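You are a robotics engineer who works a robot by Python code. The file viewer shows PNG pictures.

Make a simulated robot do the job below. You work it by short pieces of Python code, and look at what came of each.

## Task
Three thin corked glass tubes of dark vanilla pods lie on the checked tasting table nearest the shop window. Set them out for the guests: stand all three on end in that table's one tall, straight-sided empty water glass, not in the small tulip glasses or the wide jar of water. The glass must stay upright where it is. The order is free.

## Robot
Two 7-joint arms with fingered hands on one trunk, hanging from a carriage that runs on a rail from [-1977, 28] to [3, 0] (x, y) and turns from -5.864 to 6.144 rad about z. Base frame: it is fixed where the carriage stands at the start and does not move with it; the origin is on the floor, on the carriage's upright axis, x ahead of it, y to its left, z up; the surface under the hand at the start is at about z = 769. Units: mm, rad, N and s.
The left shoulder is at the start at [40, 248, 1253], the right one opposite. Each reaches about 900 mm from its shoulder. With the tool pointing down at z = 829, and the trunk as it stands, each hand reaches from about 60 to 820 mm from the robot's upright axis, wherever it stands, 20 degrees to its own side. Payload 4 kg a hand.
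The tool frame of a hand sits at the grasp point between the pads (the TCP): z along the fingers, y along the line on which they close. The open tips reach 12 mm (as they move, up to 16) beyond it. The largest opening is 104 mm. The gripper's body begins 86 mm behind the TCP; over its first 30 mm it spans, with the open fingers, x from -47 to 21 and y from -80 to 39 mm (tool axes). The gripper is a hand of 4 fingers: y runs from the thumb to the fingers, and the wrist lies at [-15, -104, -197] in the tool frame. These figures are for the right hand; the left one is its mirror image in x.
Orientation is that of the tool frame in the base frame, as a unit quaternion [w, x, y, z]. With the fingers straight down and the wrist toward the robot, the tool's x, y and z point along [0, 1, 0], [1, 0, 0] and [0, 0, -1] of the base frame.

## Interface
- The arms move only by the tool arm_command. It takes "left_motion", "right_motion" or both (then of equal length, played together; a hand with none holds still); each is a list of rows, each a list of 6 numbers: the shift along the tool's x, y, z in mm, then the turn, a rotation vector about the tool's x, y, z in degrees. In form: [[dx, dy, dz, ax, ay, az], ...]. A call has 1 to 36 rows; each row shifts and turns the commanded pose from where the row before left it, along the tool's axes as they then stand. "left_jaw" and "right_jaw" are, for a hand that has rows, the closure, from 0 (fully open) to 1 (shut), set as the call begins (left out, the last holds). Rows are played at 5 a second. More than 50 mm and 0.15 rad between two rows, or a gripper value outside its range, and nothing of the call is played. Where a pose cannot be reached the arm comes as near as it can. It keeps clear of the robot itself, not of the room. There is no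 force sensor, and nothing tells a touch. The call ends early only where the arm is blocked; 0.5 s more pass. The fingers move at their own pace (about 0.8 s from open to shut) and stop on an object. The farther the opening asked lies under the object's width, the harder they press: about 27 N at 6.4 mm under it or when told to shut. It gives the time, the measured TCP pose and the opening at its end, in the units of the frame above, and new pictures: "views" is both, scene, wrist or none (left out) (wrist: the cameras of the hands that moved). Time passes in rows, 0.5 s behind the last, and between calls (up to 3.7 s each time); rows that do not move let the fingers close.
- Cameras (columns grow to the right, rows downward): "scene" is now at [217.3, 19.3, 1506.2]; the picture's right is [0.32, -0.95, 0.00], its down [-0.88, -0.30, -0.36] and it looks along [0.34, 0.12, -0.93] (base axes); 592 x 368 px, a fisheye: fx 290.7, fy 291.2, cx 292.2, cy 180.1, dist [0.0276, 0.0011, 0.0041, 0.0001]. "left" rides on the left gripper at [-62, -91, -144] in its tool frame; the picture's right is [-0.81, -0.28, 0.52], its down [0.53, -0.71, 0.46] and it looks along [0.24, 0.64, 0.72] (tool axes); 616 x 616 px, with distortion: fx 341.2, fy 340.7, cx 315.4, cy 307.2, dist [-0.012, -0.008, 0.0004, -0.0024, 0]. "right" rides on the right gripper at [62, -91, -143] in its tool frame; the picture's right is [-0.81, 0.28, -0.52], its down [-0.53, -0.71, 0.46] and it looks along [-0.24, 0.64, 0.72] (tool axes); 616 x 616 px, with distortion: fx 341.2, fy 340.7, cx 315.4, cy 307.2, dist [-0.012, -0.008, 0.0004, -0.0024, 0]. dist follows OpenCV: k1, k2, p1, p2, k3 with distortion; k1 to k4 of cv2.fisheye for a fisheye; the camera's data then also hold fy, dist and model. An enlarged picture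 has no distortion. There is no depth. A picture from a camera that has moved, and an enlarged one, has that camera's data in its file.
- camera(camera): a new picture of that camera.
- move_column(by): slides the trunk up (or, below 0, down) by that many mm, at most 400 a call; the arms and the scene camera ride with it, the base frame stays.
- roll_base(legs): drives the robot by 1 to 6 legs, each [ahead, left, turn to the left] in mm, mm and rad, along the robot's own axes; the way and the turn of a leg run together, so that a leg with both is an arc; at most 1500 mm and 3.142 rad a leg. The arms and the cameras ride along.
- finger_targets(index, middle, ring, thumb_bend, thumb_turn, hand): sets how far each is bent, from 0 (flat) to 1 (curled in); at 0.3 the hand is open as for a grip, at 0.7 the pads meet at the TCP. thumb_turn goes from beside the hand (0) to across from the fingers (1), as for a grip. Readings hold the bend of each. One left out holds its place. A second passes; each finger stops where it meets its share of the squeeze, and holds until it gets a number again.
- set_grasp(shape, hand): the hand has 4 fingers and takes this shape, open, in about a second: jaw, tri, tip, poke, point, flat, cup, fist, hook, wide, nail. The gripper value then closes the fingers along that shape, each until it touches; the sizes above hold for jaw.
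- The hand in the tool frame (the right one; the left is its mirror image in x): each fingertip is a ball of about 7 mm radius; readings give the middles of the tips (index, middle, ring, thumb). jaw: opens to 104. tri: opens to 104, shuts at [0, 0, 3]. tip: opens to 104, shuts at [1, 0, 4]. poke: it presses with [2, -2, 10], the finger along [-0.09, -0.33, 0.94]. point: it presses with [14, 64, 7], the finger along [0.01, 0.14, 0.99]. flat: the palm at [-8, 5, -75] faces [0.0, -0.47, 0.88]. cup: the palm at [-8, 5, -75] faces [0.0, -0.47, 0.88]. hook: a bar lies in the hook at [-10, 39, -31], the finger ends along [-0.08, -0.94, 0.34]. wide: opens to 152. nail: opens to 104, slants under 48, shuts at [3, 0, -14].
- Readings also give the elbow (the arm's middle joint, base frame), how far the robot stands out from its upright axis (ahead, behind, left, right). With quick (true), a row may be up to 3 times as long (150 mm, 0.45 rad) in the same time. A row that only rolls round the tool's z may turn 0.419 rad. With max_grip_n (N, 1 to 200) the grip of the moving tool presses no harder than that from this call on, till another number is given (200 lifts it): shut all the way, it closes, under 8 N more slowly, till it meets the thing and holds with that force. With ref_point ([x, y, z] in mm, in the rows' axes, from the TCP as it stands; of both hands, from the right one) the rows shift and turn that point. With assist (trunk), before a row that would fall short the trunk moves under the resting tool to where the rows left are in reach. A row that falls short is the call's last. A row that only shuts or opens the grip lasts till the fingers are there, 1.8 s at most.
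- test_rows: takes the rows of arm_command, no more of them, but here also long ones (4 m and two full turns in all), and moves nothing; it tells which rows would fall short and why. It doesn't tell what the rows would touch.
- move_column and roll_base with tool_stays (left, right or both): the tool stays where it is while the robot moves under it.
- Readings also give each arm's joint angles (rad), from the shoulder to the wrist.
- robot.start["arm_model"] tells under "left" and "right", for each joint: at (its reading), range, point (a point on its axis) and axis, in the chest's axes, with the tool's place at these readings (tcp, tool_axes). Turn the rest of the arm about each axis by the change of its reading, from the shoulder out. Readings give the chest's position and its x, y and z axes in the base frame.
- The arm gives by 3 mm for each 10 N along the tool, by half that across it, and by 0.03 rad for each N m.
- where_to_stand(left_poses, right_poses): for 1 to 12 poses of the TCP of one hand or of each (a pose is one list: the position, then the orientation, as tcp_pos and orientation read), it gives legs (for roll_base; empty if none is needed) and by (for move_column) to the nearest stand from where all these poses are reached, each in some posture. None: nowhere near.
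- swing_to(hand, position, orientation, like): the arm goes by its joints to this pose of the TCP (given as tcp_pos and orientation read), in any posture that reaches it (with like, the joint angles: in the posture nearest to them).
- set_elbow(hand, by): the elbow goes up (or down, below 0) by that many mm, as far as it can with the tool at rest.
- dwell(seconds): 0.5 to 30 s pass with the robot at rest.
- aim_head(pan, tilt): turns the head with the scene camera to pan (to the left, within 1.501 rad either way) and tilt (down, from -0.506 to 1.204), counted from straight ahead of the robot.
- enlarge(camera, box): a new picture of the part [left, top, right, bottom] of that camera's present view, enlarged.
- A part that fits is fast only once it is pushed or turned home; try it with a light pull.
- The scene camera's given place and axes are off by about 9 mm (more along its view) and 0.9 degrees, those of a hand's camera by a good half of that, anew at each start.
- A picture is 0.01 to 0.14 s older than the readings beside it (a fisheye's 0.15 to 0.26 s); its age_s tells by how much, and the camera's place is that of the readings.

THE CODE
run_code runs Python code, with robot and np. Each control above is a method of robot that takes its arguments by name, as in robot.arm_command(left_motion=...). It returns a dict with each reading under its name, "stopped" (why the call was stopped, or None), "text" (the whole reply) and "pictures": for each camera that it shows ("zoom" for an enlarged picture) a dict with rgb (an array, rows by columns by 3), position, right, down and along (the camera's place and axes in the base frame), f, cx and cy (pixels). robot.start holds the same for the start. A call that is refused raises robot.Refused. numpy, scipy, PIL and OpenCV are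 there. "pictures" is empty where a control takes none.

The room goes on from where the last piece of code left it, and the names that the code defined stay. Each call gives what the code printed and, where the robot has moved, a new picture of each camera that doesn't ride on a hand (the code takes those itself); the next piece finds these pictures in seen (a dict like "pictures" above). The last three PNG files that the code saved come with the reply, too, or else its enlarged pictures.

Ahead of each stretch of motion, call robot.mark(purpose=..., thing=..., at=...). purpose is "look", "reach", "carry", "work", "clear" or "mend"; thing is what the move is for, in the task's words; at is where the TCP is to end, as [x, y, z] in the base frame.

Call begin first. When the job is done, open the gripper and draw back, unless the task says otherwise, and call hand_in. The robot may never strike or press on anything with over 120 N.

Request:
begin()

```text
The code runs in /workdir/runs/start0.
time_s: 0.0
left_tcp_pos: [476.0, 423.1, 1207.9]
left_orientation: [0.0, 0.707, 0.707, -0.001]
left_width: 103.7
left_shape: jaw
left_bend: [0.3, 0.3, 0.3, 0.3, 0.97]
left_fingertips: [[-5.8, 58.4, 2.6], [11.3, 58.3, 3.9], [28.2, 60.3, -0.2], [0.5, -59.3, 1.7]]
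left_joint angles: [0.59, 1.276, -0.002, 2.025, 1.279, -1.646, 0.435]
left_elbow: [118.8, 558.6, 1192.7]
right_tcp_pos: [657.5, -38.6, 1211.8]
right_orientation: [0.0, 0.707, 0.707, 0.0]
right_width: 103.6
right_shape: jaw
right_bend: [0.3, 0.3, 0.3, 0.3, 0.97]
right_fingertips: [[5.4, 58.5, 3.0], [-11.0, 59.3, 4.1], [-27.3, 58.1, 0.0], [-0.1, -59.3, 2.9]]
right_joint angles: [1.642, 0.307, -1.239, 1.323, -2.131, 1.557, -2.215]
right_elbow: [353.7, -317.6, 1285.4]
trunk travel left (down, up): [-375.0, 388.0]
robot x, y, heading: [-0.6, -4.2, -0.0]
stands out: [735.0, 94.0, 635.0, 398.0]
chest position: [1.3, 0.1, 1251.3]
chest axes: [[1.0, 0.0, 0.0], [0.0, 1.0, 0.0], [0.0, 0.0, 1.0]]
head pan, tilt: [0.325, 1.201]
at 0 s; pictures: scene
```

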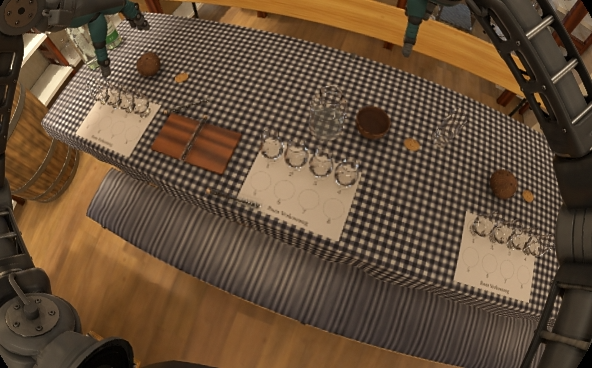

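```python
import numpy as np, json
from PIL import Image
print({k:(v if k not in('pictures','text') else None) for k,v in robot.start.items()})
p=robot.start['pictures']['scene']
print({k:v for k,v in p.items() if k!='rgb'})
for i,b in enumerate([[130,70,290,230],[280,60,480,200],[0,0,200,160]]):
    r=robot.enlarge(camera='scene',box=b)
    z=r['pictures']['zoom']; print({k:v for k,v in z.items() if k!='rgb'}, z['rgb'].shape)
```

```text
{'stopped': None, 'text': None, 'time_s': 0.0, 'left_tcp_pos': [476.0, 423.1, 1207.9], 'left_orientation': [0.0, 0.707, 0.707, -0.001], 'left_width': 103.7, 'left_shape': 'jaw', 'left_bend': [0.3, 0.3, 0.3, 0.3, 0.97], 'left_fingertips': [[-5.8, 58.4, 2.6], [11.3, 58.3, 3.9], [28.2, 60.3, -0.2], [0.5, -59.3, 1.7]], 'left_joint angles': [0.59, 1.276, -0.002, 2.025, 1.279, -1.646, 0.435], 'left_elbow': [118.8, 558.6, 1192.7], 'right_tcp_pos': [657.5, -38.6, 1211.8], 'right_orientation': [0.0, 0.707, 0.707, 0.0], 'right_width': 103.6, 'right_shape': 'jaw', 'right_bend': [0.3, 0.3, 0.3, 0.3, 0.97], 'right_fingertips': [[5.4, 58.5, 3.0], [-11.0, 59.3, 4.1], [-27.3, 58.1, 0.0], [-0.1, -59.3, 2.9]], 'right_joint angles': [1.642, 0.307, -1.239, 1.323, -2.131, 1.557, -2.215], 'right_elbow': [353.7, -317.6, 1285.4], 'trunk travel left (down, up)': [-375.0, 388.0], 'robot x, y, heading': [-0.6, -4.2, -0.0], 'stands out': [735.0, 94.0, 635.0, 398.0], 'chest position': [1.3, 0.1, 1251.3], 'chest axes': [[1.0, 0.0, 0.0], [0.0, 1.0, 0.0], [0.0, 0.0, 1.0]], 'head pan, tilt': [0.325, 1.201], 'pictures': None, 'arm_model': {'left': {'at': [0.58922, 1.27549, -0.00244, 2.02528, 1.27898, -1.64567, 0.43546], 'range': [[-1.15192, 2.96706], [-0.40143, 2.56563], [-2.56563, 2.56563], [0.03491, 2.51327], [-2.86234, 2.86234], [-2.00713, 2.00713], [-3.00197, 3.00197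]], 'point': [[40.0, 176.5, 0.0], [40.0, 248.3, 0.0], [55.7, 341.4, -23.5], [118.1, 558.7, -61.5], [210.0, 537.8, 7.3], [371.8, 437.2, 151.6], [404.9, 437.2, 107.7]], 'axis': [[0.0, -1.0, 0.0], [0.8313, 0.0, 0.5558], [-0.1618, -0.9567, 0.242], [0.5297, -0.2911, -0.7967], [-0.677, 0.4206, -0.6039], [-0.3369, -0.9067, -0.2538], [-0.6018, 0.0001, 0.7986]], 'slides': [False, False, False, False, False, False, False], 'tcp': [476.3, 422.2, -45.6], 'tool_axes': [[0.0001, 1.0, -0.0001], [1.0, -0.0001, 0.0], [0.0, -0.0001, -1.0]]}, 'right': {'at': [1.64166, 0.30788, -1.23953, 1.32348, -2.13017, 1.55736, -2.21517], 'range': [[-1.15192, 2.96706], [-0.40143, 2.56563], [-2.56563, 2.56563], [0.03491, 2.51327], [-2.86234, 2.86234], [-2.00713, 2.00713], [-3.00197, 3.00197]], 'point': [[40.0, -176.5, 0.0], [40.0, -248.3, 0.0], [132.5, -277.8, 6.6], [356.5, -318.9, 32.5], [437.7, -244.8, 71.4], [554.2, -53.6, 155.3], [587.3, -53.6, 111.3]], 'axis': [[0.0, -1.0, 0.0], [0.0708, 0.0, -0.9975], [0.9506, -0.303, 0.0675], [-0.1653, -0.31, 0.9363], [0.4874, 0.7996, 0.3508], [-0.6389, 0.6005, -0.4808], [0.6016, 0.0004, -0.7988]], 'slides': [False, False, False, False, False, False, False], 'tcp': [658.6, -38.5, -42.0], 'tool_axes': [[-0.0005, 1.0, 0.0002], [1.0, 0.0005, -0.0003], [-0.0003, 0.0002, -1.0]]}}}
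{'position': array([ 217.3,   19.3, 1506.2]), 'right': array([ 0.3183, -0.948 ,  0.    ]), 'down': array([-0.8836, -0.2967, -0.3624]), 'along': array([ 0.3435,  0.1153, -0.932 ]), 'f': 290.7, 'cx': 292.2, 'cy': 180.1, 'fy': 291.2, 'dist': array([0.0276, 0.0011, 0.0041, 0.0001]), 'model': 'fisheye', 'age_s': 0.174}
{'position': array([ 217.3,   19.3, 1506.2]), 'right': array([ 0.3183, -0.948 ,  0.    ]), 'down': array([-0.8836, -0.2967, -0.3624]), 'along': array([ 0.3435,  0.1153, -0.932 ]), 'f': 922.1, 'cx': 598.8, 'cy': 410.3, 'age_s': 0.174} (592, 592, 3)
{'position': array([ 217.3,   19.3, 1506.2]), 'right': array([ 0.3183, -0.948 ,  0.    ]), 'down': array([-0.8836, -0.2967, -0.3624]), 'along': array([ 0.3435,  0.1153, -0.932 ]), 'f': 708.6, 'cx': 31.1, 'cy': 446.8, 'age_s': 0.174} (592, 592, 3)
{'position': array([ 217.3,   19.3, 1506.2]), 'right': array([ 0.3183, -0.948 ,  0.    ]), 'down': array([-0.8836, -0.2967, -0.3624]), 'along': array([ 0.3435,  0.1153, -0.932 ]), 'f': 285.6, 'cx': 612.2, 'cy': 612.2, 'age_s': 0.174} (592, 592, 3)
at 0 s; pictures: 002_zoom.png, 003_zoom.png, 004_zoom.png
```

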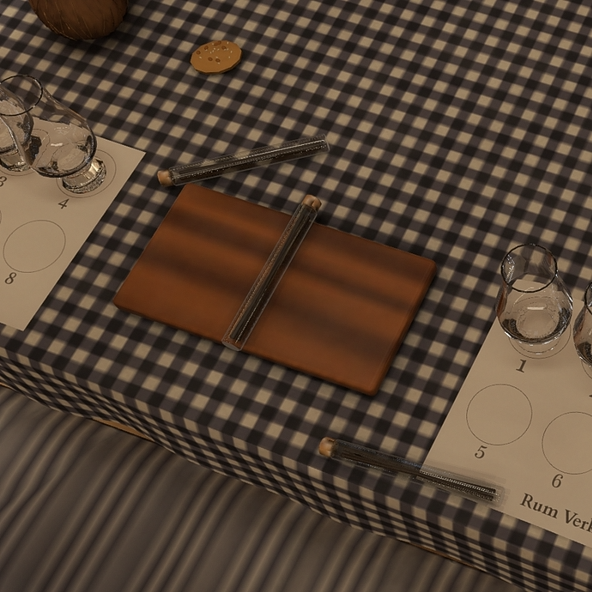

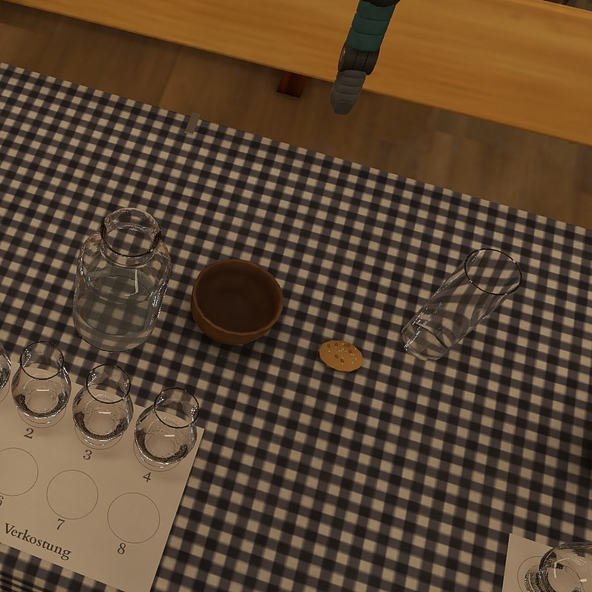

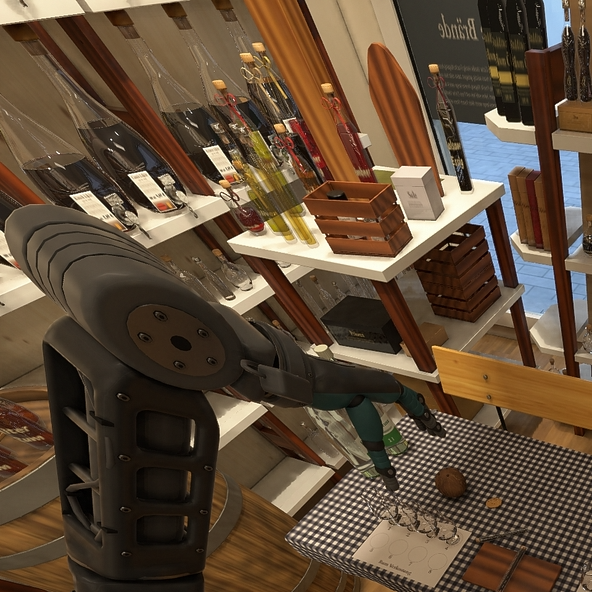

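```python
Z={}
def zoom(name,cam,box):
    r=robot.enlarge(camera=cam,box=box); z=r['pictures']['zoom']; Z[name]=z
    print(name,{k:(np.round(v,4).tolist() if k!='rgb' else v.shape) for k,v in z.items() if k!='model'})
    return z
def ray(z,u,v):
    d=np.array(z['along'])+np.array(z['right'])*(u-z['cx'])/z['f']+np.array(z['down'])*(v-z['cy'])/z.get('fy',z['f'])
    return d/np.linalg.norm(d)
def hit(z,u,v,h):
    d=ray(z,u,v); p=np.array(z['position']); return p+d*(h-p[2])/d[2]
def proj(z,P):
    d=np.array(P,float)-np.array(z['position']); a=d@z['along']
    return np.array([z['cx']+z['f']*(d@z['right'])/a, z['cy']+z.get('fy',z['f'])*(d@z['down'])/a])
zoom('A','scene',[160,85,230,170])
zoom('C','scene',[200,165,270,225])
zoom('G','scene',[415,95,485,165]);
```

```text
A {'position': [217.3, 19.3, 1506.2], 'right': [0.3183, -0.948, 0.0], 'down': [-0.8836, -0.2967, -0.3624], 'along': [0.3435, 0.1153, -0.932], 'f': 1815.2, 'cx': 949.8, 'cy': 655.9, 'age_s': 0.174, 'rgb': (592, 592, 3)}
C {'position': [217.3, 19.3, 1506.2], 'right': [0.3183, -0.948, 0.0], 'down': [-0.8836, -0.2967, -0.3624], 'along': [0.3435, 0.1153, -0.932], 'f': 2208.4, 'cx': 744.2, 'cy': 177.9, 'age_s': 0.174, 'rgb': (592, 592, 3)}
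G {'position': [217.3, 19.3, 1506.2], 'right': [0.3183, -0.948, 0.0], 'down': [-0.8836, -0.2967, -0.3624], 'along': [0.3435, 0.1153, -0.932], 'f': 1712.0, 'cx': -765.8, 'cy': 641.9, 'age_s': 0.174, 'rgb': (592, 592, 3)}
at 0 s; pictures: 005_zoom.png, 006_zoom.png, 007_zoom.png
```

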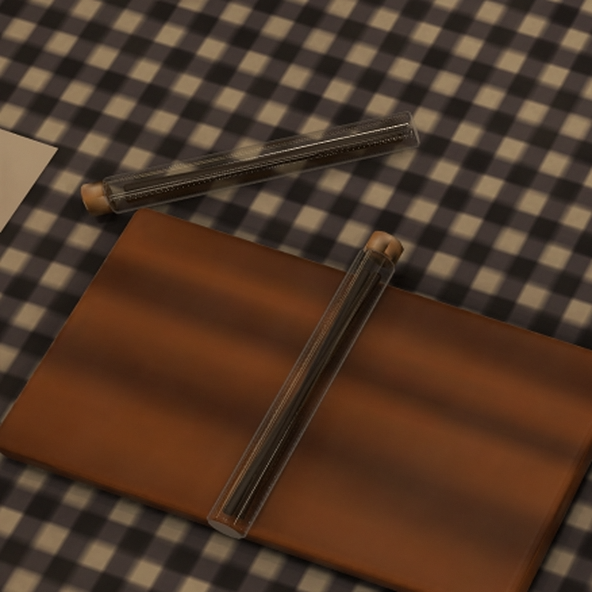

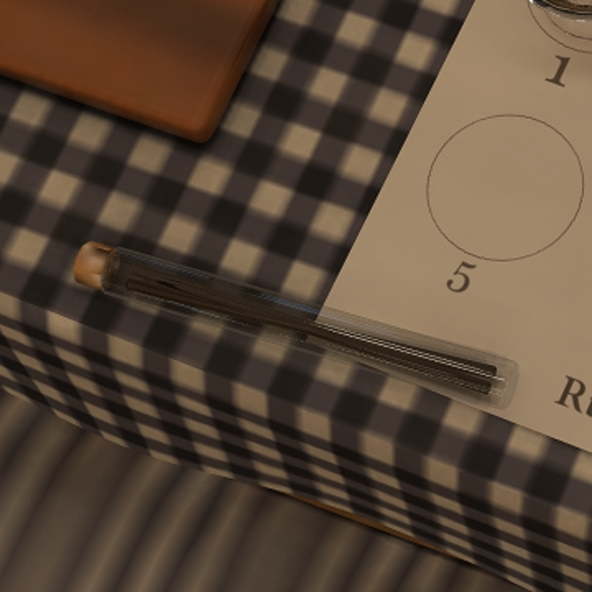

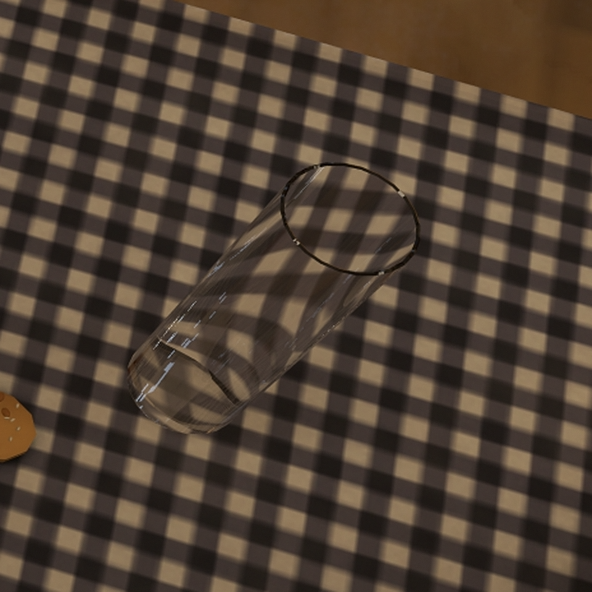

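```python
T=769
print('A cork',hit(Z['A'],84,201,T+9),'end',hit(Z['A'],416,130,T+9))
print('B cork',hit(Z['A'],389,238,T+24),'end',hit(Z['A'],226,528,T+24))
print('C cork',hit(Z['C'],78,262,T+9),'end',hit(Z['C'],513,385,T+9))
print('G base',hit(Z['G'],187,385,T))
for h in (120,130,140,150,160,170): print(h,hit(Z['G'],350,218,T+h), np.linalg.norm(hit(Z['G'],283,190,T+h)-hit(Z['G'],417,246,T+h)))
for c in ('left','right'):
    r=robot.camera(camera=c); z=r['pictures'][c]; Z[c+'0']=z
    print({k:v for k,v in z.items() if k!='rgb'})
    Image.fromarray(z['rgb']).save(c+'0.png')
```

```text
A cork [574.92898013 574.91992487 778.        ] end [662.75252659 441.98825935 778.        ]
B cork [594.32629397 419.77685949 793.        ] end [436.68825669 423.88046337 793.        ]
C cork [381.93437856 319.55774416 778.        ] end [388.65899906 160.05975273 778.        ]
G base [ 766.02085178 -289.63488836  769.        ]
120 [ 781.35031541 -295.13502387  889.        ] 58.0870582133958
130 [ 772.21145741 -290.04048362  899.        ] 57.14591987552484
140 [ 763.07259942 -284.94594338  909.        ] 56.20478153765385
150 [ 753.93374142 -279.85140313  919.        ] 55.2636431997829
160 [ 744.79488343 -274.75686289  929.        ] 54.322504861911995
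170 [ 735.65602543 -269.66232265  939.        ] 53.38136652404095
{'position': array([ 385.9,  359.5, 1350.7]), 'right': array([-0.2757, -0.8101, -0.5174]), 'down': array([-0.7126,  0.5335, -0.4555]), 'along': array([ 0.6451,  0.2431, -0.7244]), 'f': 341.2, 'cx': 315.4, 'cy': 307.2, 'fy': 340.7, 'dist': array([-0.012 , -0.008 ,  0.0004, -0.0024,  0.    ]), 'model': 'radial', 'age_s': 0.097}
{'position': array([ 565.9,   23.7, 1353. ]), 'right': array([ 0.2768, -0.8101,  0.5169]), 'down': array([-0.7128, -0.5338, -0.4548]), 'along': array([ 0.6444, -0.2426, -0.7252]), 'f': 341.2, 'cx': 315.4, 'cy': 307.2, 'fy': 340.7, 'dist': array([-0.012 , -0.008 ,  0.0004, -0.0024,  0.    ]), 'model': 'radial', 'age_s': 0.092}
at 0 s; pictures: left0.png, right0.png
```

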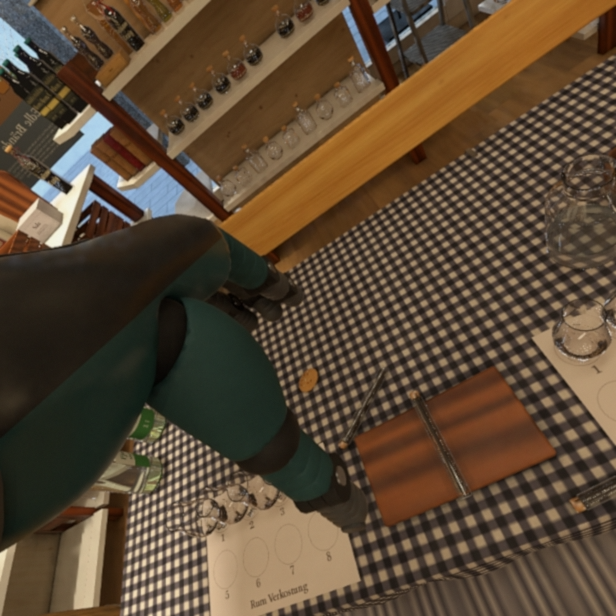

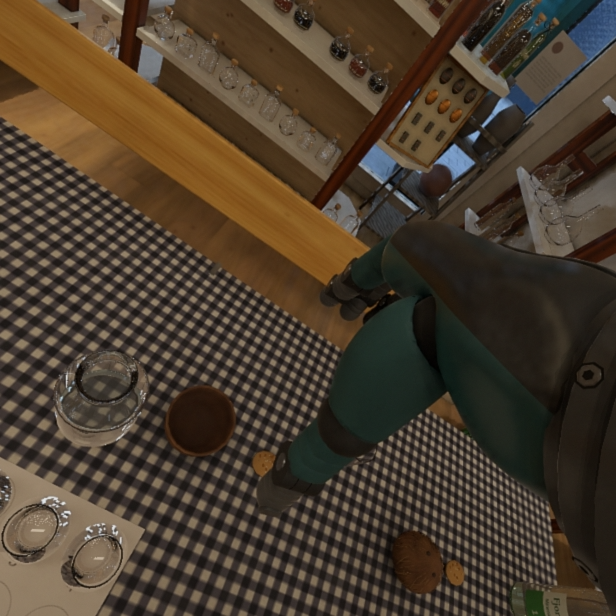

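```python
zoom('LA','left',[325,355,485,515])
zoom('LC','left',[516,430,616,530])
zoom('SB','scene',[135,85,275,225]);
```

```text
LA {'position': [385.9, 359.5, 1350.7], 'right': [-0.2757, -0.8101, -0.5174], 'down': [-0.7126, 0.5335, -0.4555], 'along': [0.6451, 0.2431, -0.7244], 'f': 1290.6, 'cx': -36.3, 'cy': -181.2, 'age_s': 0.097, 'rgb': (616, 616, 3)}
LC {'position': [385.9, 359.5, 1350.7], 'right': [-0.2757, -0.8101, -0.5174], 'down': [-0.7126, 0.5335, -0.4555], 'along': [0.6451, 0.2431, -0.7244], 'f': 1932.4, 'cx': -1150.1, 'cy': -696.3, 'age_s': 0.097, 'rgb': (616, 616, 3)}
SB {'position': [217.3, 19.3, 1506.2], 'right': [0.3183, -0.948, 0.0], 'down': [-0.8836, -0.2967, -0.3624], 'along': [0.3435, 0.1153, -0.932], 'f': 1061.8, 'cx': 654.9, 'cy': 402.8, 'age_s': 0.174, 'rgb': (592, 592, 3)}
at 0 s; pictures: 010_zoom.png, 011_zoom.png, 012_zoom.png
```

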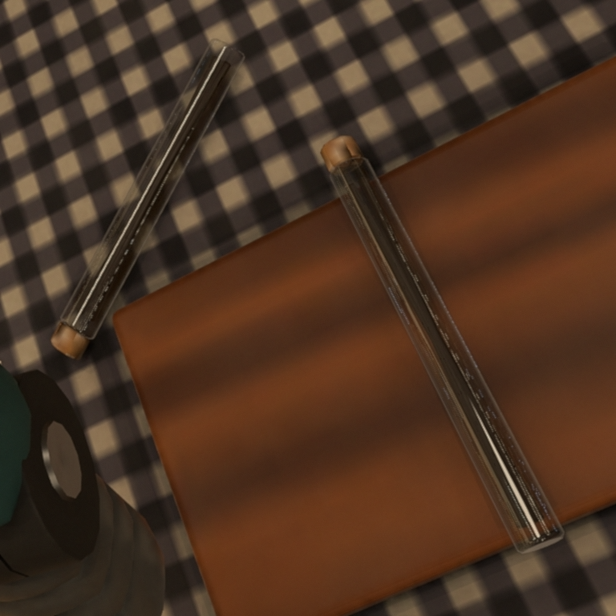

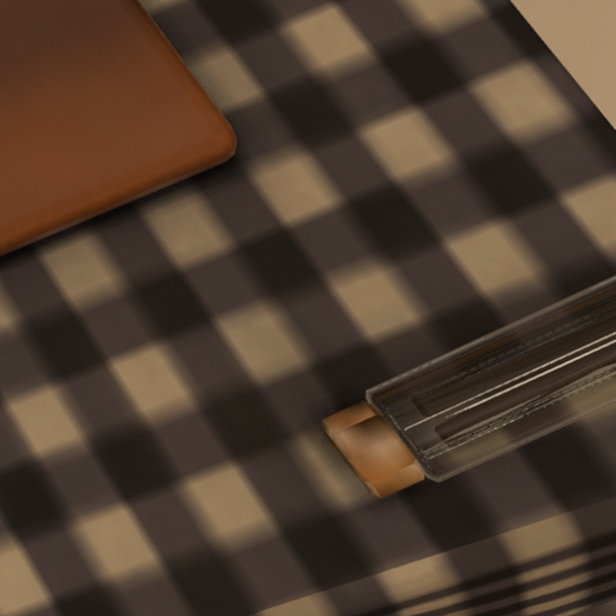

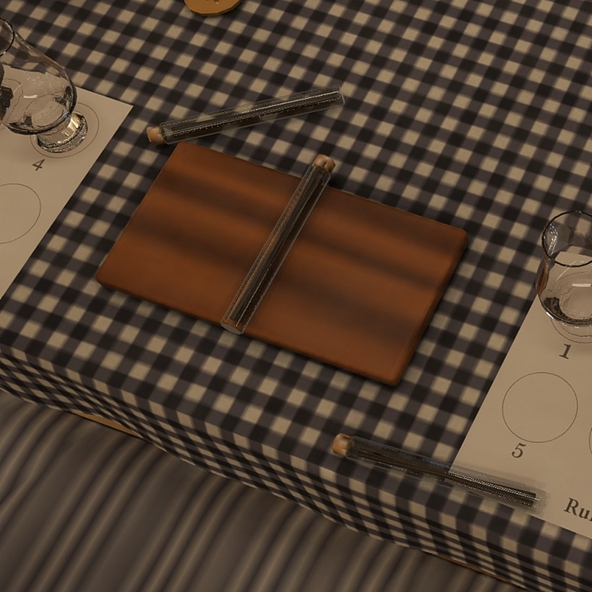

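```python
def tri(*obs):
    A=np.zeros((3,3));b=np.zeros(3);R=[]
    for z,u,v in obs:
        d=ray(z,u,v);p=np.array(z['position']);M=np.eye(3)-np.outer(d,d);A+=M;b+=M@p;R.append((M,p))
    P=np.linalg.solve(A,b)
    return np.round(P,1),[round(float(np.linalg.norm(M@(P-p))),1) for M,p in R]
print('A cork',tri((Z['A'],87,200),(Z['LA'],65,349)), hit(Z['LA'],65,349,T+9))
print('A end',tri((Z['A'],416,130),(Z['LA'],228,47)), hit(Z['LA'],228,47,T+9))
print('B cork',tri((Z['A'],388,241),(Z['LA'],336,143)), hit(Z['LA'],336,143,T+22))
print('B end',tri((Z['A'],226,528),(Z['LA'],540,543)), hit(Z['LA'],540,543,T+22))
print('C cork',tri((Z['C'],82,263),(Z['LC'],352,457)), hit(Z['LC'],352,457,T+9))
print('board corner',tri((Z['A'],138,209),(Z['LA'],115,315)))
print('board corner2',tri((Z['C'],208,140),(Z['LC'],236,152)))
# diameters
print(np.linalg.norm(hit(Z['LC'],367,393,T+9)-hit(Z['LC'],437,481,T+9)))
print(np.linalg.norm(hit(Z['A'],208,518,T+22)-hit(Z['A'],246,537,T+22)))
print(np.linalg.norm(hit(Z['LA'],517,550,T+22)-hit(Z['LA'],564,533,T+22)))
```

```text
A cork (array([610.9, 629.5, 705.1]), [0.8, 0.8]) [584.81953945 599.3046726  778.        ]
A end (array([706.8, 480.3, 712. ]), [3.2, 3.2]) [676.77124825 467.34612851 778.        ]
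B cork (array([622.4, 448.5, 740.8]), [2.1, 2.1]) [604.87008493 440.74411682 791.        ]
B end (array([447.9, 448.2, 751.5]), [1.7, 1.7]) [442.34237055 443.02553727 791.        ]
C cork (array([388.4, 330.1, 749. ]), [0.2, 0.2]) [388.15081128 331.56818289 778.        ]
board corner (array([609.4, 592.6, 717. ]), [0.1, 0.1])
board corner2 (array([450. , 310.2, 738.5]), [0.6, 0.6])
17.368833051093244
20.02769384027742
17.79218633956523
at 0 s; pictures: none, as the robot has not moved
```

```python
import cv2
def camR(z): 
    R=np.array([z['right'],z['down'],z['along']],float).T
    U,_,Vt=np.linalg.svd(R); return U@Vt
def projN(z,P,R=None,C=None):
    R=camR(z) if R is None else R; C=np.array(z['position']) if C is None else C
    q=(np.asarray(P,float)-C)@R
    x=q[...,0]/q[...,2]; y=q[...,1]/q[...,2]
    m=z.get('model')
    if m=='fisheye':
        r=np.hypot(q[...,0],q[...,1])+1e-12; th=np.arctan2(r,q[...,2]); k=z['dist']
        td=th*(1+k[0]*th**2+k[1]*th**4+k[2]*th**6+k[3]*th**8); x=q[...,0]/r*td; y=q[...,1]/r*td
    elif m=='radial':
        k=z['dist']; r2=x*x+y*y; f=1+k[0]*r2+k[1]*r2*r2
        x,y=x*f+2*k[2]*x*y+k[3]*(r2+2*x*x), y*f+k[2]*(r2+2*y*y)+2*k[3]*x*y
    return np.stack([z['cx']+z['f']*x, z['cy']+z.get('fy',z['f'])*y],-1), q[...,2]
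def rect(z,x0=300,x1=1100,y0=-700,y1=900,h=769,s=1,R=None,C=None):
    X,Y=np.meshgrid(np.arange(x1,x0,-s),np.arange(y1,y0,-s),indexing='ij')
    uv,d=projN(z,np.stack([X,Y,np.full(X.shape,h)],-1),R,C)
    uv[d<50]=-100
    return cv2.remap(z['rgb'],uv[...,0].astype('f4'),uv[...,1].astype('f4'),cv2.INTER_CUBIC)
S0=robot.start['pictures']['scene']
Image.fromarray(rect(S0)).save('rs.png')
Image.fromarray(rect(Z['left0'])).save('rl.png')
Image.fromarray(rect(Z['right0'])).save('rr.png')
```

```text
at 0 s; pictures: rs.png, rl.png, rr.png
```

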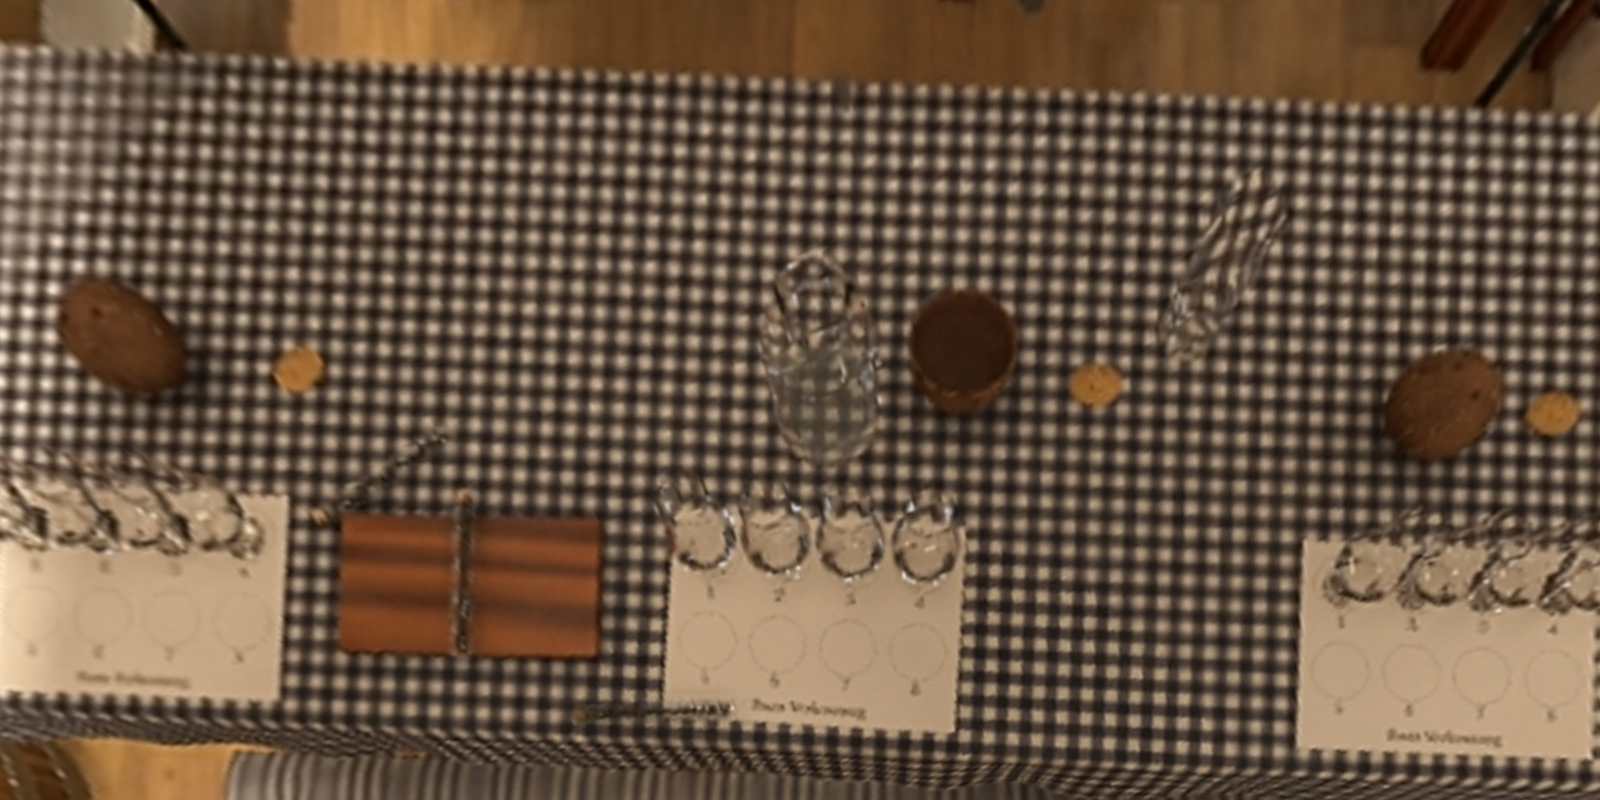

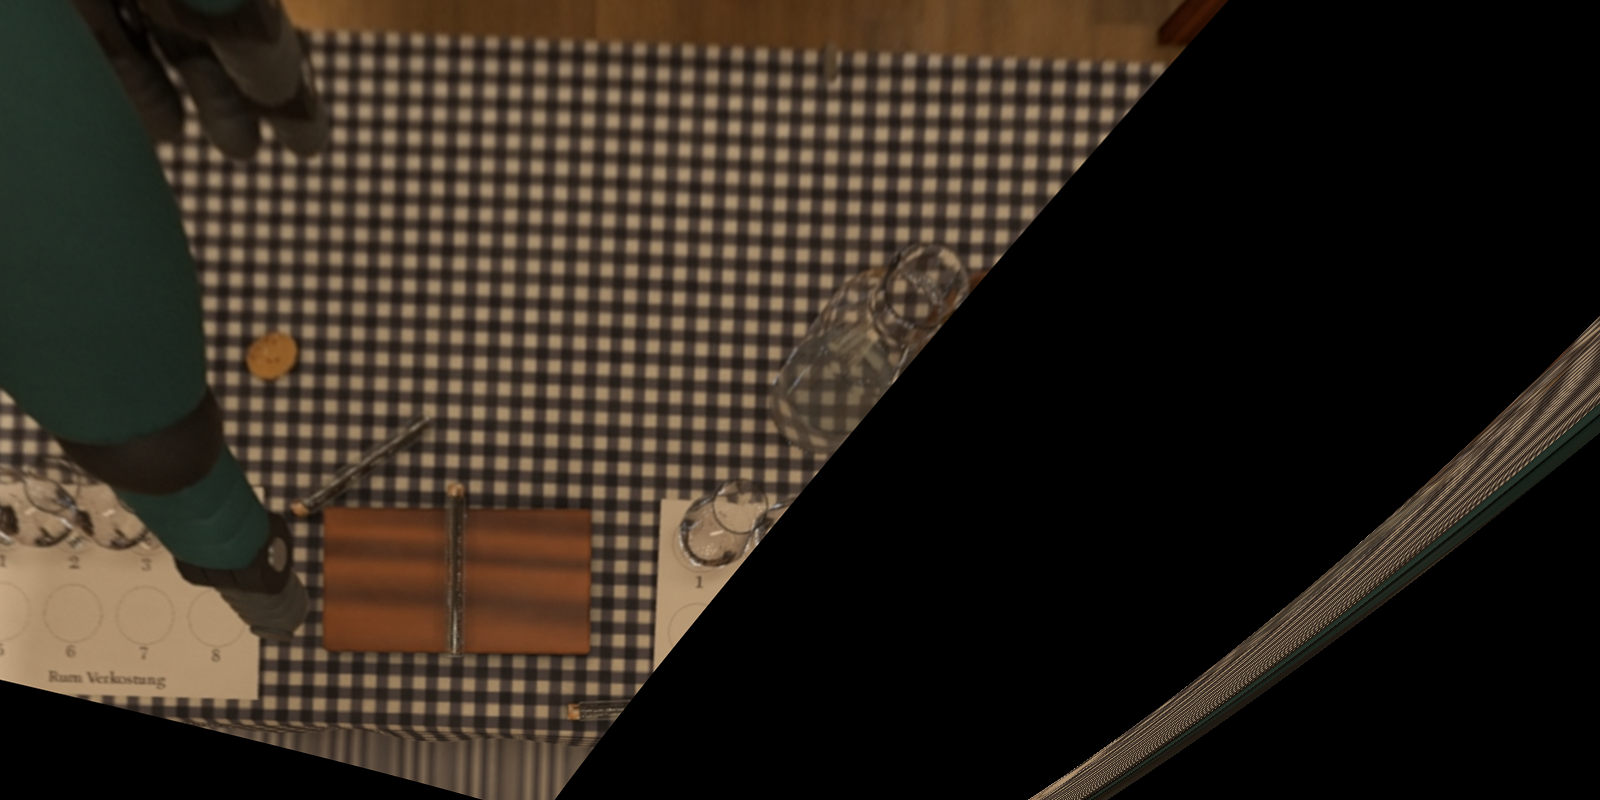

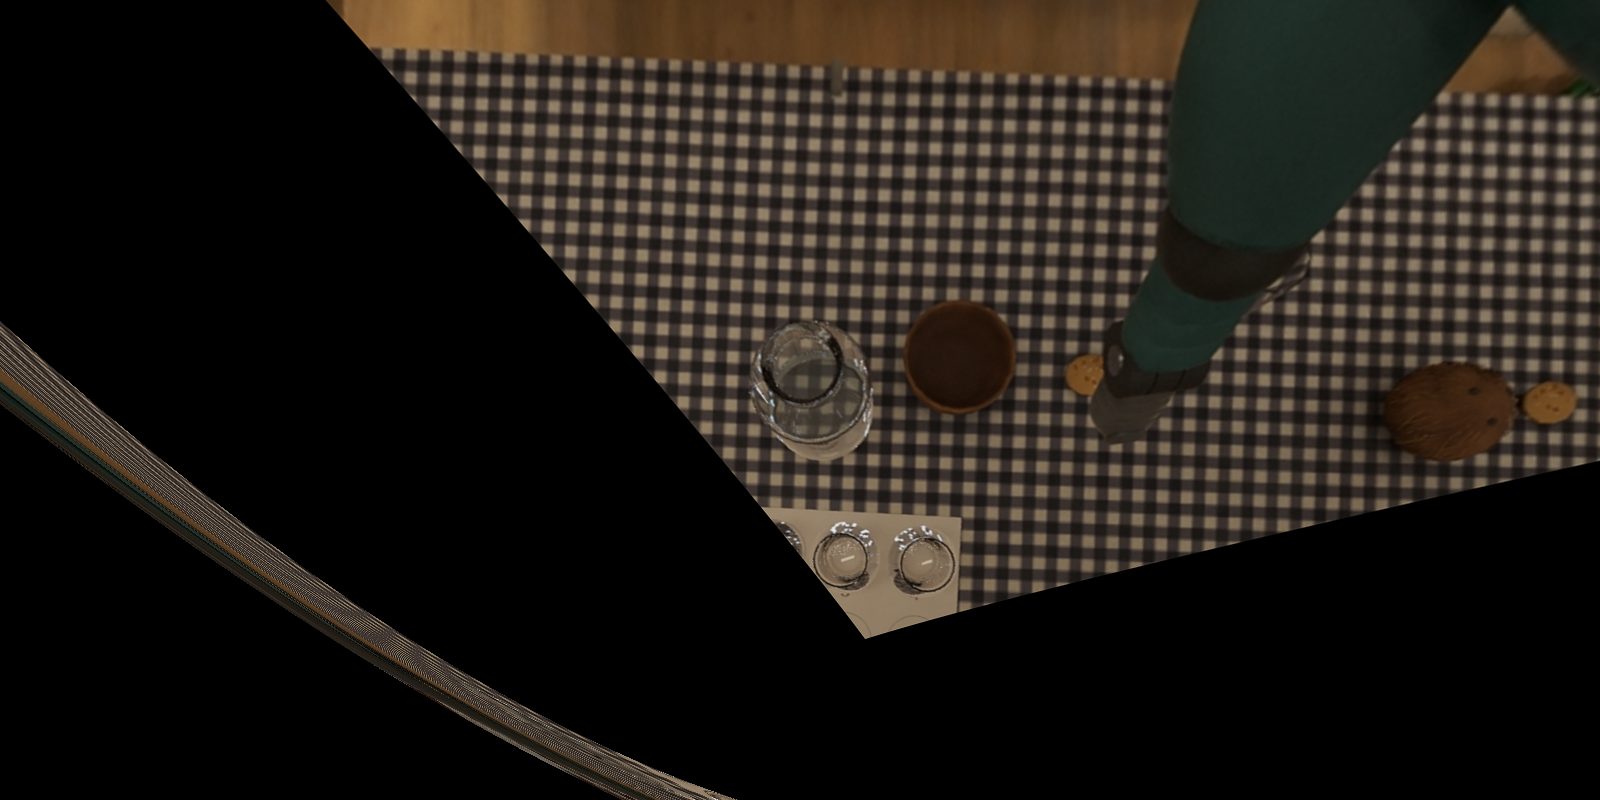

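```python
from scipy import ndimage as ndi, optimize as opt
from scipy.spatial import cKDTree
from scipy.spatial.transform import Rotation as Rot
def blobs(z,R=None,C=None,x0=340,x1=1060,y0=-700,y1=900,h=769,thr=0.75):
    im=rect(z,x0,x1,y0,y1,h,1,R,C).astype('f4'); g=np.log(im.mean(2)+8)
    valid=ndi.binary_erosion(im.sum(2)>0,iterations=16)
    k=np.arange(-16,17); c=np.cos(2*np.pi*k/23.7); tpl=(c[:,None]+c[None,:]).astype('f4')
    n=cv2.matchTemplate(np.pad(g,16,mode='edge'),tpl,cv2.TM_CCOEFF_NORMED)
    n=ndi.gaussian_filter(n,1.0)
    mx=(n==ndi.maximum_filter(n,15))&(n>thr)&valid
    mx[:17]=0;mx[-17:]=0;mx[:,:17]=0;mx[:,-17:]=0
    P=[]
    for i,j in zip(*np.nonzero(mx)):
        di=0.5*(n[i-1,j]-n[i+1,j])/(n[i-1,j]-2*n[i,j]+n[i+1,j]); dj=0.5*(n[i,j-1]-n[i,j+1])/(n[i,j-1]-2*n[i,j]+n[i,j+1])
        P.append([x1-i-di,y1-j-dj,h])
    P=np.array(P).reshape(-1,3); uv,d=projN(z,P,R,C)
    ok=(uv[:,0]>3)&(uv[:,1]>3)&(uv[:,0]<z['rgb'].shape[1]-4)&(uv[:,1]<z['rgb'].shape[0]-4)
    return P[ok],uv[ok]
def grow(P,seed,p=23.7,ang=-0.04):
    e1=np.array([np.cos(ang),np.sin(ang)])*p; e2=np.array([-np.sin(ang),np.cos(ang)])*p
    t=cKDTree(P[:,:2]); s=t.query(seed)[1]; idx={s:(0,0)}; q=[s]
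    while q:
        a=q.pop(0)
        for di,dj in((1,0),(-1,0),(0,1),(0,-1)):
            d,b=t.query(P[a,:2]+di*e1+dj*e2)
            if d<2.5 and b not in idx: idx[b]=(idx[a][0]+di,idx[a][1]+dj); q.append(b)
    k=np.array(list(idx)); return k,np.array([idx[i] for i in k])
G={}
for n,z in(('s',S0),('l',Z['left0']),('r',Z['right0'])):
    P,uv=blobs(z); k,ij=grow(P,[900,230])
    A=np.c_[ij,np.ones(len(ij))]; M=np.linalg.lstsq(A,P[k,:2],rcond=None)[0]
    print(n,len(P),len(k),np.round(M,3).tolist(),np.std(A@M-P[k,:2],0))
    G[n]=(z,uv[k],ij,P[k])
    def res(x):
        R=Rot.from_rotvec([x[0],x[1],0]).as_matrix()@camR(z)
        a=x[2];p=x[3];X=x[4]+p*(ij[:,0]*np.cos(a)-x[6]*ij[:,1]*np.sin(a));Y=x[5]+p*(ij[:,0]*np.sin(a)+x[6]*ij[:,1]*np.cos(a))
        return (projN(z,np.c_[X,Y,np.full(len(X),769)],R)[0]-uv[k]).ravel()
    s=opt.least_squares(res,[0,0,-.04,23.7,M[2,0],M[2,1],1],loss='soft_l1',f_scale=0.2)
    print('  tilt deg',np.degrees(s.x[:3]),s.x[3:],np.median(np.abs(s.fun)),np.std(s.fun))
```

```text
s 1193 1185 [[23.795, -1.2], [1.105, 23.913], [902.733, 221.238]] [1.02710832 2.04104846]
  tilt deg [ 0.26521047 -0.61680141 -2.87147954] [ 24.18487368 918.54530035 227.82768548   0.99921918] 0.12775442881250854 0.2402632783638465
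l 529 523 [[24.705, -0.884], [1.039, 24.592], [902.389, 242.061]] [0.83884904 0.7400495 ]
  tilt deg [-0.37182179  0.19678814 -2.1225731 ] [ 24.61739899 899.51439523 237.97492862   0.99759336] 0.15608067500895118 0.37318758393053303
r 546 538 [[24.132, -1.066], [1.027, 24.099], [891.304, 232.398]] [0.8287988  1.12326079]
  tilt deg [ 0.19851808 -0.44244838 -2.55948592] [ 24.27533602 897.77415849 235.28893626   0.9953517 ] 0.16881969364625604 0.4442969072567197
at 0 s; pictures: none, as the robot has not moved
```

```python
VIEWS=[]  # dict(cam,z,uv,ij)
for n,cam,off in(('s','scene',(1,0)),('l','left',(0,0)),('r','right',(0,0))):
    z,uv,ij,P=G[n]; VIEWS.append(dict(cam=cam,z=z,uv=uv,ij=ij+np.array(off)))
CAMS=['scene','left','right']
CAL=dict(cloth=np.array([897,232,-0.044,24.35,769.]),scene=np.zeros(6),left=np.zeros(6),right=np.zeros(6))
def pose(z,cam,cal=None,dv=None):
    cal=CAL if cal is None else cal
    R=camR(z); C=np.array(z['position'],float)+R@cal[cam][3:]; R=R@Rot.from_rotvec(cal[cam][:3]).as_matrix()
    if dv is not None: R=Rot.from_rotvec(dv[:3]).as_matrix()@R; C=C+dv[3:]
    return R,C
def gridP(ij,c):
    a=c[2];p=c[3]
    return np.c_[c[0]+p*(ij[:,0]*np.cos(a)-ij[:,1]*np.sin(a)),c[1]+p*(ij[:,0]*np.sin(a)+ij[:,1]*np.cos(a)),np.full(len(ij),c[4])]
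def bundle(Tsig=3.0,verbose=True,nmax=150):
    rng=np.random.default_rng(0)
    sub=[rng.permutation(len(v['uv']))[:nmax] for v in VIEWS]
    def un(x): return dict(cloth=x[:5],scene=x[5:11],left=x[11:17],right=x[17:23]),x[23:].reshape(-1,6)
    def res(x):
        cal,dv=un(x); r=[]
        for v,d,s in zip(VIEWS,dv,sub):
            R,C=pose(v['z'],v['cam'],cal,d)
            e=(projN(v['z'],gridP(v['ij'][s],cal['cloth']),R,C)[0]-v['uv'][s]).ravel()/0.4
            r.append(np.sign(e)*np.sqrt(2*(np.sqrt(1+e*e)-1)))
            sg=v.get('sig',(0.002,0.8))
            r.append(d[:3]/sg[0]); r.append(d[3:]/sg[1])
        r.append(cal['scene'][:3]/0.010);r.append(cal['scene'][3:]/np.array([5,5,8]))
        for c in('left','right'): r.append(cal[c][:3]/0.006);r.append(cal[c][3:]/np.array([3,3,4.5]))
        r.append([(cal['cloth'][4]-769)/Tsig])
        return np.concatenate(r)
    x0=np.concatenate([CAL[k] for k in['cloth']+CAMS]+[v.get('dv',np.zeros(6)) for v in VIEWS])
    s=opt.least_squares(res,x0,x_scale='jac'); cal,dv=un(s.x); CAL.update(cal)
    sd=np.sqrt(np.diag(np.linalg.inv(s.jac.T@s.jac)))
    for v,d in zip(VIEWS,dv): v['dv']=d
    if verbose:
        print('cost',s.cost,'cloth',np.round(cal['cloth'],3),'+-',np.round(sd[:5],3))
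        for i,c in enumerate(CAMS): print(c,np.round(np.degrees(cal[c][:3]),2),np.round(cal[c][3:],1),'+-',np.round(np.degrees(sd[5+6*i:8+6*i]),2),np.round(sd[8+6*i:11+6*i],1))
        for v in VIEWS:
            R,C=pose(v['z'],v['cam'],CAL,v['dv']); e=projN(v['z'],gridP(v['ij'],cal['cloth']),R,C)[0]-v['uv']
            print('  ',v['cam'],len(e),round(float(np.median(np.abs(e))),2),np.round(np.degrees(v['dv'][:3]),2),np.round(v['dv'][3:],1))
bundle()
ims=[]
for v in VIEWS:
    R,C=pose(v['z'],v['cam'],CAL,v['dv']); ims.append(rect(v['z'],h=CAL['cloth'][4],R=R,C=C).astype('f4'))
o=np.where((ims[1].sum(2,keepdims=True)>0)&(np.arange(1600)[None,:,None]<780),ims[1],ims[2])
Image.fromarray((0.5*ims[0]+0.5*o).astype('u1')).save('ov.png')
```

```text
cost 284.4881344862667 cloth [ 8.94009e+02  2.37572e+02 -4.10000e-02  2.42910e+01  7.69022e+02] +- [3.27  2.698 0.004 0.132 2.767]
scene [ 0.68 -0.22 -0.43] [-2.   0.2 -3.4] +- [0.13 0.14 0.23] [2.5 2.5 3.4]
left [-0.08  0.54  0.01] [1.1 0.3 5.4] +- [0.16 0.15 0.18] [2.4 2.1 2.7]
right [ 0.31 -0.09  0.04] [ 1.2 -0.2 -3.8] +- [0.16 0.15 0.18] [2.4 2.2 2.5]
   scene 1185 0.15 [ 0.01 -0.03  0.02] [-0.  0.  0.]
   left 523 0.18 [-0.04  0.04 -0.02] [ 0.1 -0.  -0.2]
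   right 538 0.24 [ 0.02 -0.02  0.02] [-0.  -0.   0.1]
at 0 s; pictures: ov.png
```

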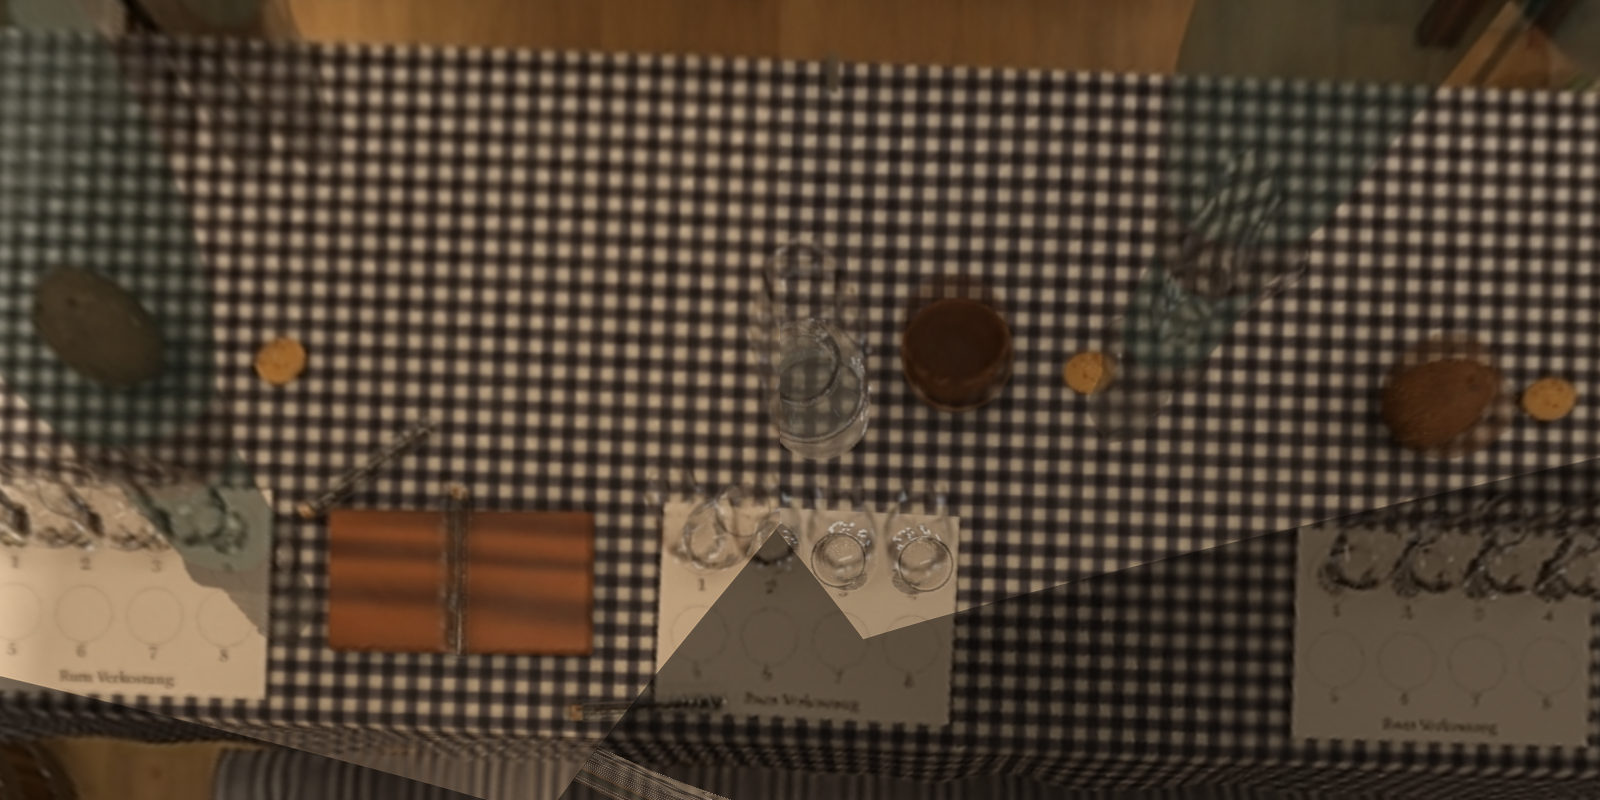

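```python
def cz(z,cam,dv=None):
    R,C=pose(z,cam,CAL,dv); o=dict(z); o.update(position=C,right=R[:,0],down=R[:,1],along=R[:,2]); return o
zA,zC,zG=[cz(Z[k],'scene',VIEWS[0]['dv']) for k in 'ACG']; zLA,zLC=[cz(Z[k],'left',VIEWS[1]['dv']) for k in('LA','LC')]
print('A cork',tri((zA,87,200),(zLA,65,349)), hit(zLA,65,349,T+9))
print('A end',tri((zA,416,130),(zLA,228,47)), hit(zLA,228,47,T+9))
print('B cork',tri((zA,388,241),(zLA,336,143)))
print('B end',tri((zA,226,528),(zLA,540,543)))
print('C cork',tri((zC,82,263),(zLC,352,457)), hit(zC,82,263,T+9),hit(zC,513,385,T+9))
print('board corner',tri((zA,138,209),(zLA,115,315)))
print('board corner2',tri((zC,208,140),(zLC,236,152)))
print('G base',hit(zG,187,385,T))
for h in (130,140,150): print(h,hit(zG,350,218,T+h), np.linalg.norm(hit(zG,283,190,T+h)-hit(zG,417,246,T+h)))
zoom('RG','right',[335,430,395,490]);
zoom('G2','scene',[425,105,475,155]);
```

```text
A cork (array([584.6, 594.1, 772.2]), [0.5, 0.5]) [582.22390178 591.90159462 778.        ]
A end (array([678.1, 463.3, 767.2]), [0.2, 0.2]) [672.52357452 461.39824064 778.        ]
B cork (array([603.1, 436. , 787.6]), [0.0, 0.0])
B end (array([442.5, 438.8, 787.2]), [1.0, 1.0])
C cork (array([387.4, 328.2, 775.9]), [0.3, 0.3]) [387.16504971 327.14021534 778.        ] [395.06104893 167.65979845 778.        ]
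board corner (array([585. , 562.8, 779.1]), [0.1, 0.1])
board corner2 (array([446.1, 308.9, 768.4]), [1.6, 1.6])
G base [ 781.04802994 -283.13791886  769.        ]
130 [ 787.19305185 -284.8602191   899.        ] 57.780492987469714
140 [ 777.82142847 -279.85187694  909.        ] 56.833750139247016
150 [ 768.44980509 -274.84353478  919.        ] 55.88700729102431
RG {'position': [565.9, 23.7, 1353.0], 'right': [0.2768, -0.8101, 0.5169], 'down': [-0.7128, -0.5338, -0.4548], 'along': [0.6444, -0.2426, -0.7252], 'f': 3447.2, 'cx': -197.6, 'cy': -1244.3, 'age_s': 0.092, 'rgb': (616, 616, 3)}
G2 {'position': [217.3, 19.3, 1506.2], 'right': [0.3183, -0.948, 0.0], 'down': [-0.8836, -0.2967, -0.3624], 'along': [0.3435, 0.1153, -0.932], 'f': 2208.4, 'cx': -1055.4, 'cy': 730.4, 'age_s': 0.174, 'rgb': (592, 592, 3)}
at 0 s; pictures: 013_zoom.png, 014_zoom.png
```

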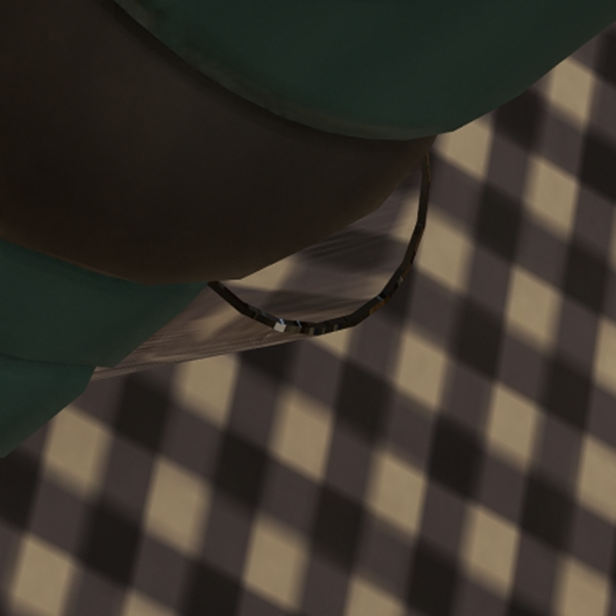

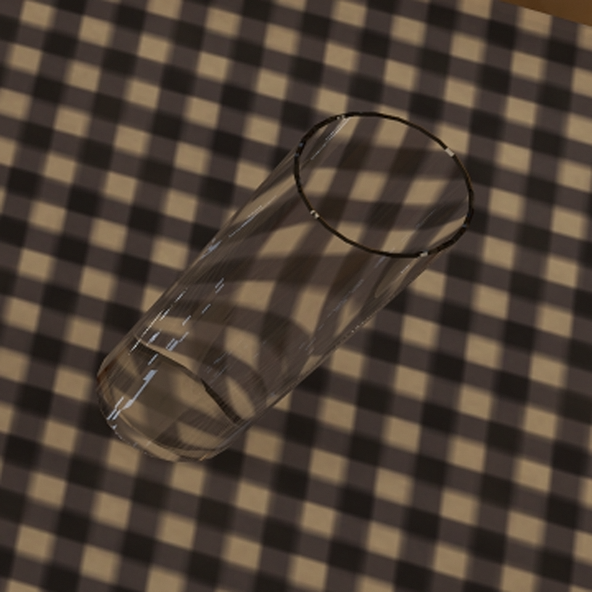

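```python
zG2=cz(Z['G2'],'scene',VIEWS[0]['dv']); zRG=cz(Z['RG'],'right',VIEWS[2]['dv'])
rimS=[(297,160),(303,139),(325,120),(355,114),(385,117),(420,131),(451,154),(467,180),(472,205),(466,228),(447,247),(423,254),(395,253),(360,246),(335,233),(314,213),(301,188)]
rimR=[(215,287),(245,310),(280,326),(315,329),(350,322),(380,304),(405,275),(420,235),(426,190)]
def res(x):
    r=[]
    for z,pts in((zG2,rimS),(zRG,rimR)):
        for u,v in pts: r.append(np.linalg.norm(hit(z,u,v,x[2])[:2]-x[:2])-x[3])
    return r
s=opt.least_squares(res,[780,-282,906,28]); print(s.x,np.std(s.fun)); GL=s.x.copy()
def circ(c,r,ax=(0,0,1),n=72):
    ax=np.array(ax,float);ax/=np.linalg.norm(ax);a=np.cross(ax,[0.3,0.9,0.1]);a/=np.linalg.norm(a);b=np.cross(ax,a);t=np.linspace(0,2*np.pi,n+1)
    return np.array(c)+r*(np.outer(np.cos(t),a)+np.outer(np.sin(t),b))
def draw(z,curves,fn,scale=1.5,gain=1.4):
    im=np.clip(z['rgb'].astype('f4')*gain,0,255).astype('u1'); im=cv2.resize(im,None,fx=scale,fy=scale,interpolation=cv2.INTER_CUBIC)
    for P,col in curves:
        uv,d=projN(z,P); uv=(uv+0.5)*scale-0.5
        if (d>0).all(): cv2.polylines(im,[np.round(uv*16).astype('i4')],False,col,1,cv2.LINE_AA,4)
    Image.fromarray(im).save(fn)
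draw(zG2,[(circ(GL[:3],GL[3]),(0,255,0)),(circ([GL[0],GL[1],T],25),(255,0,0)),(circ([GL[0],GL[1],T+14],24),(0,255,255))],'o1.png')
```

```text
[ 781.58621769 -281.95997364  904.9813735    27.89617992] 0.47910659023081936
at 0 s; pictures: o1.png
```

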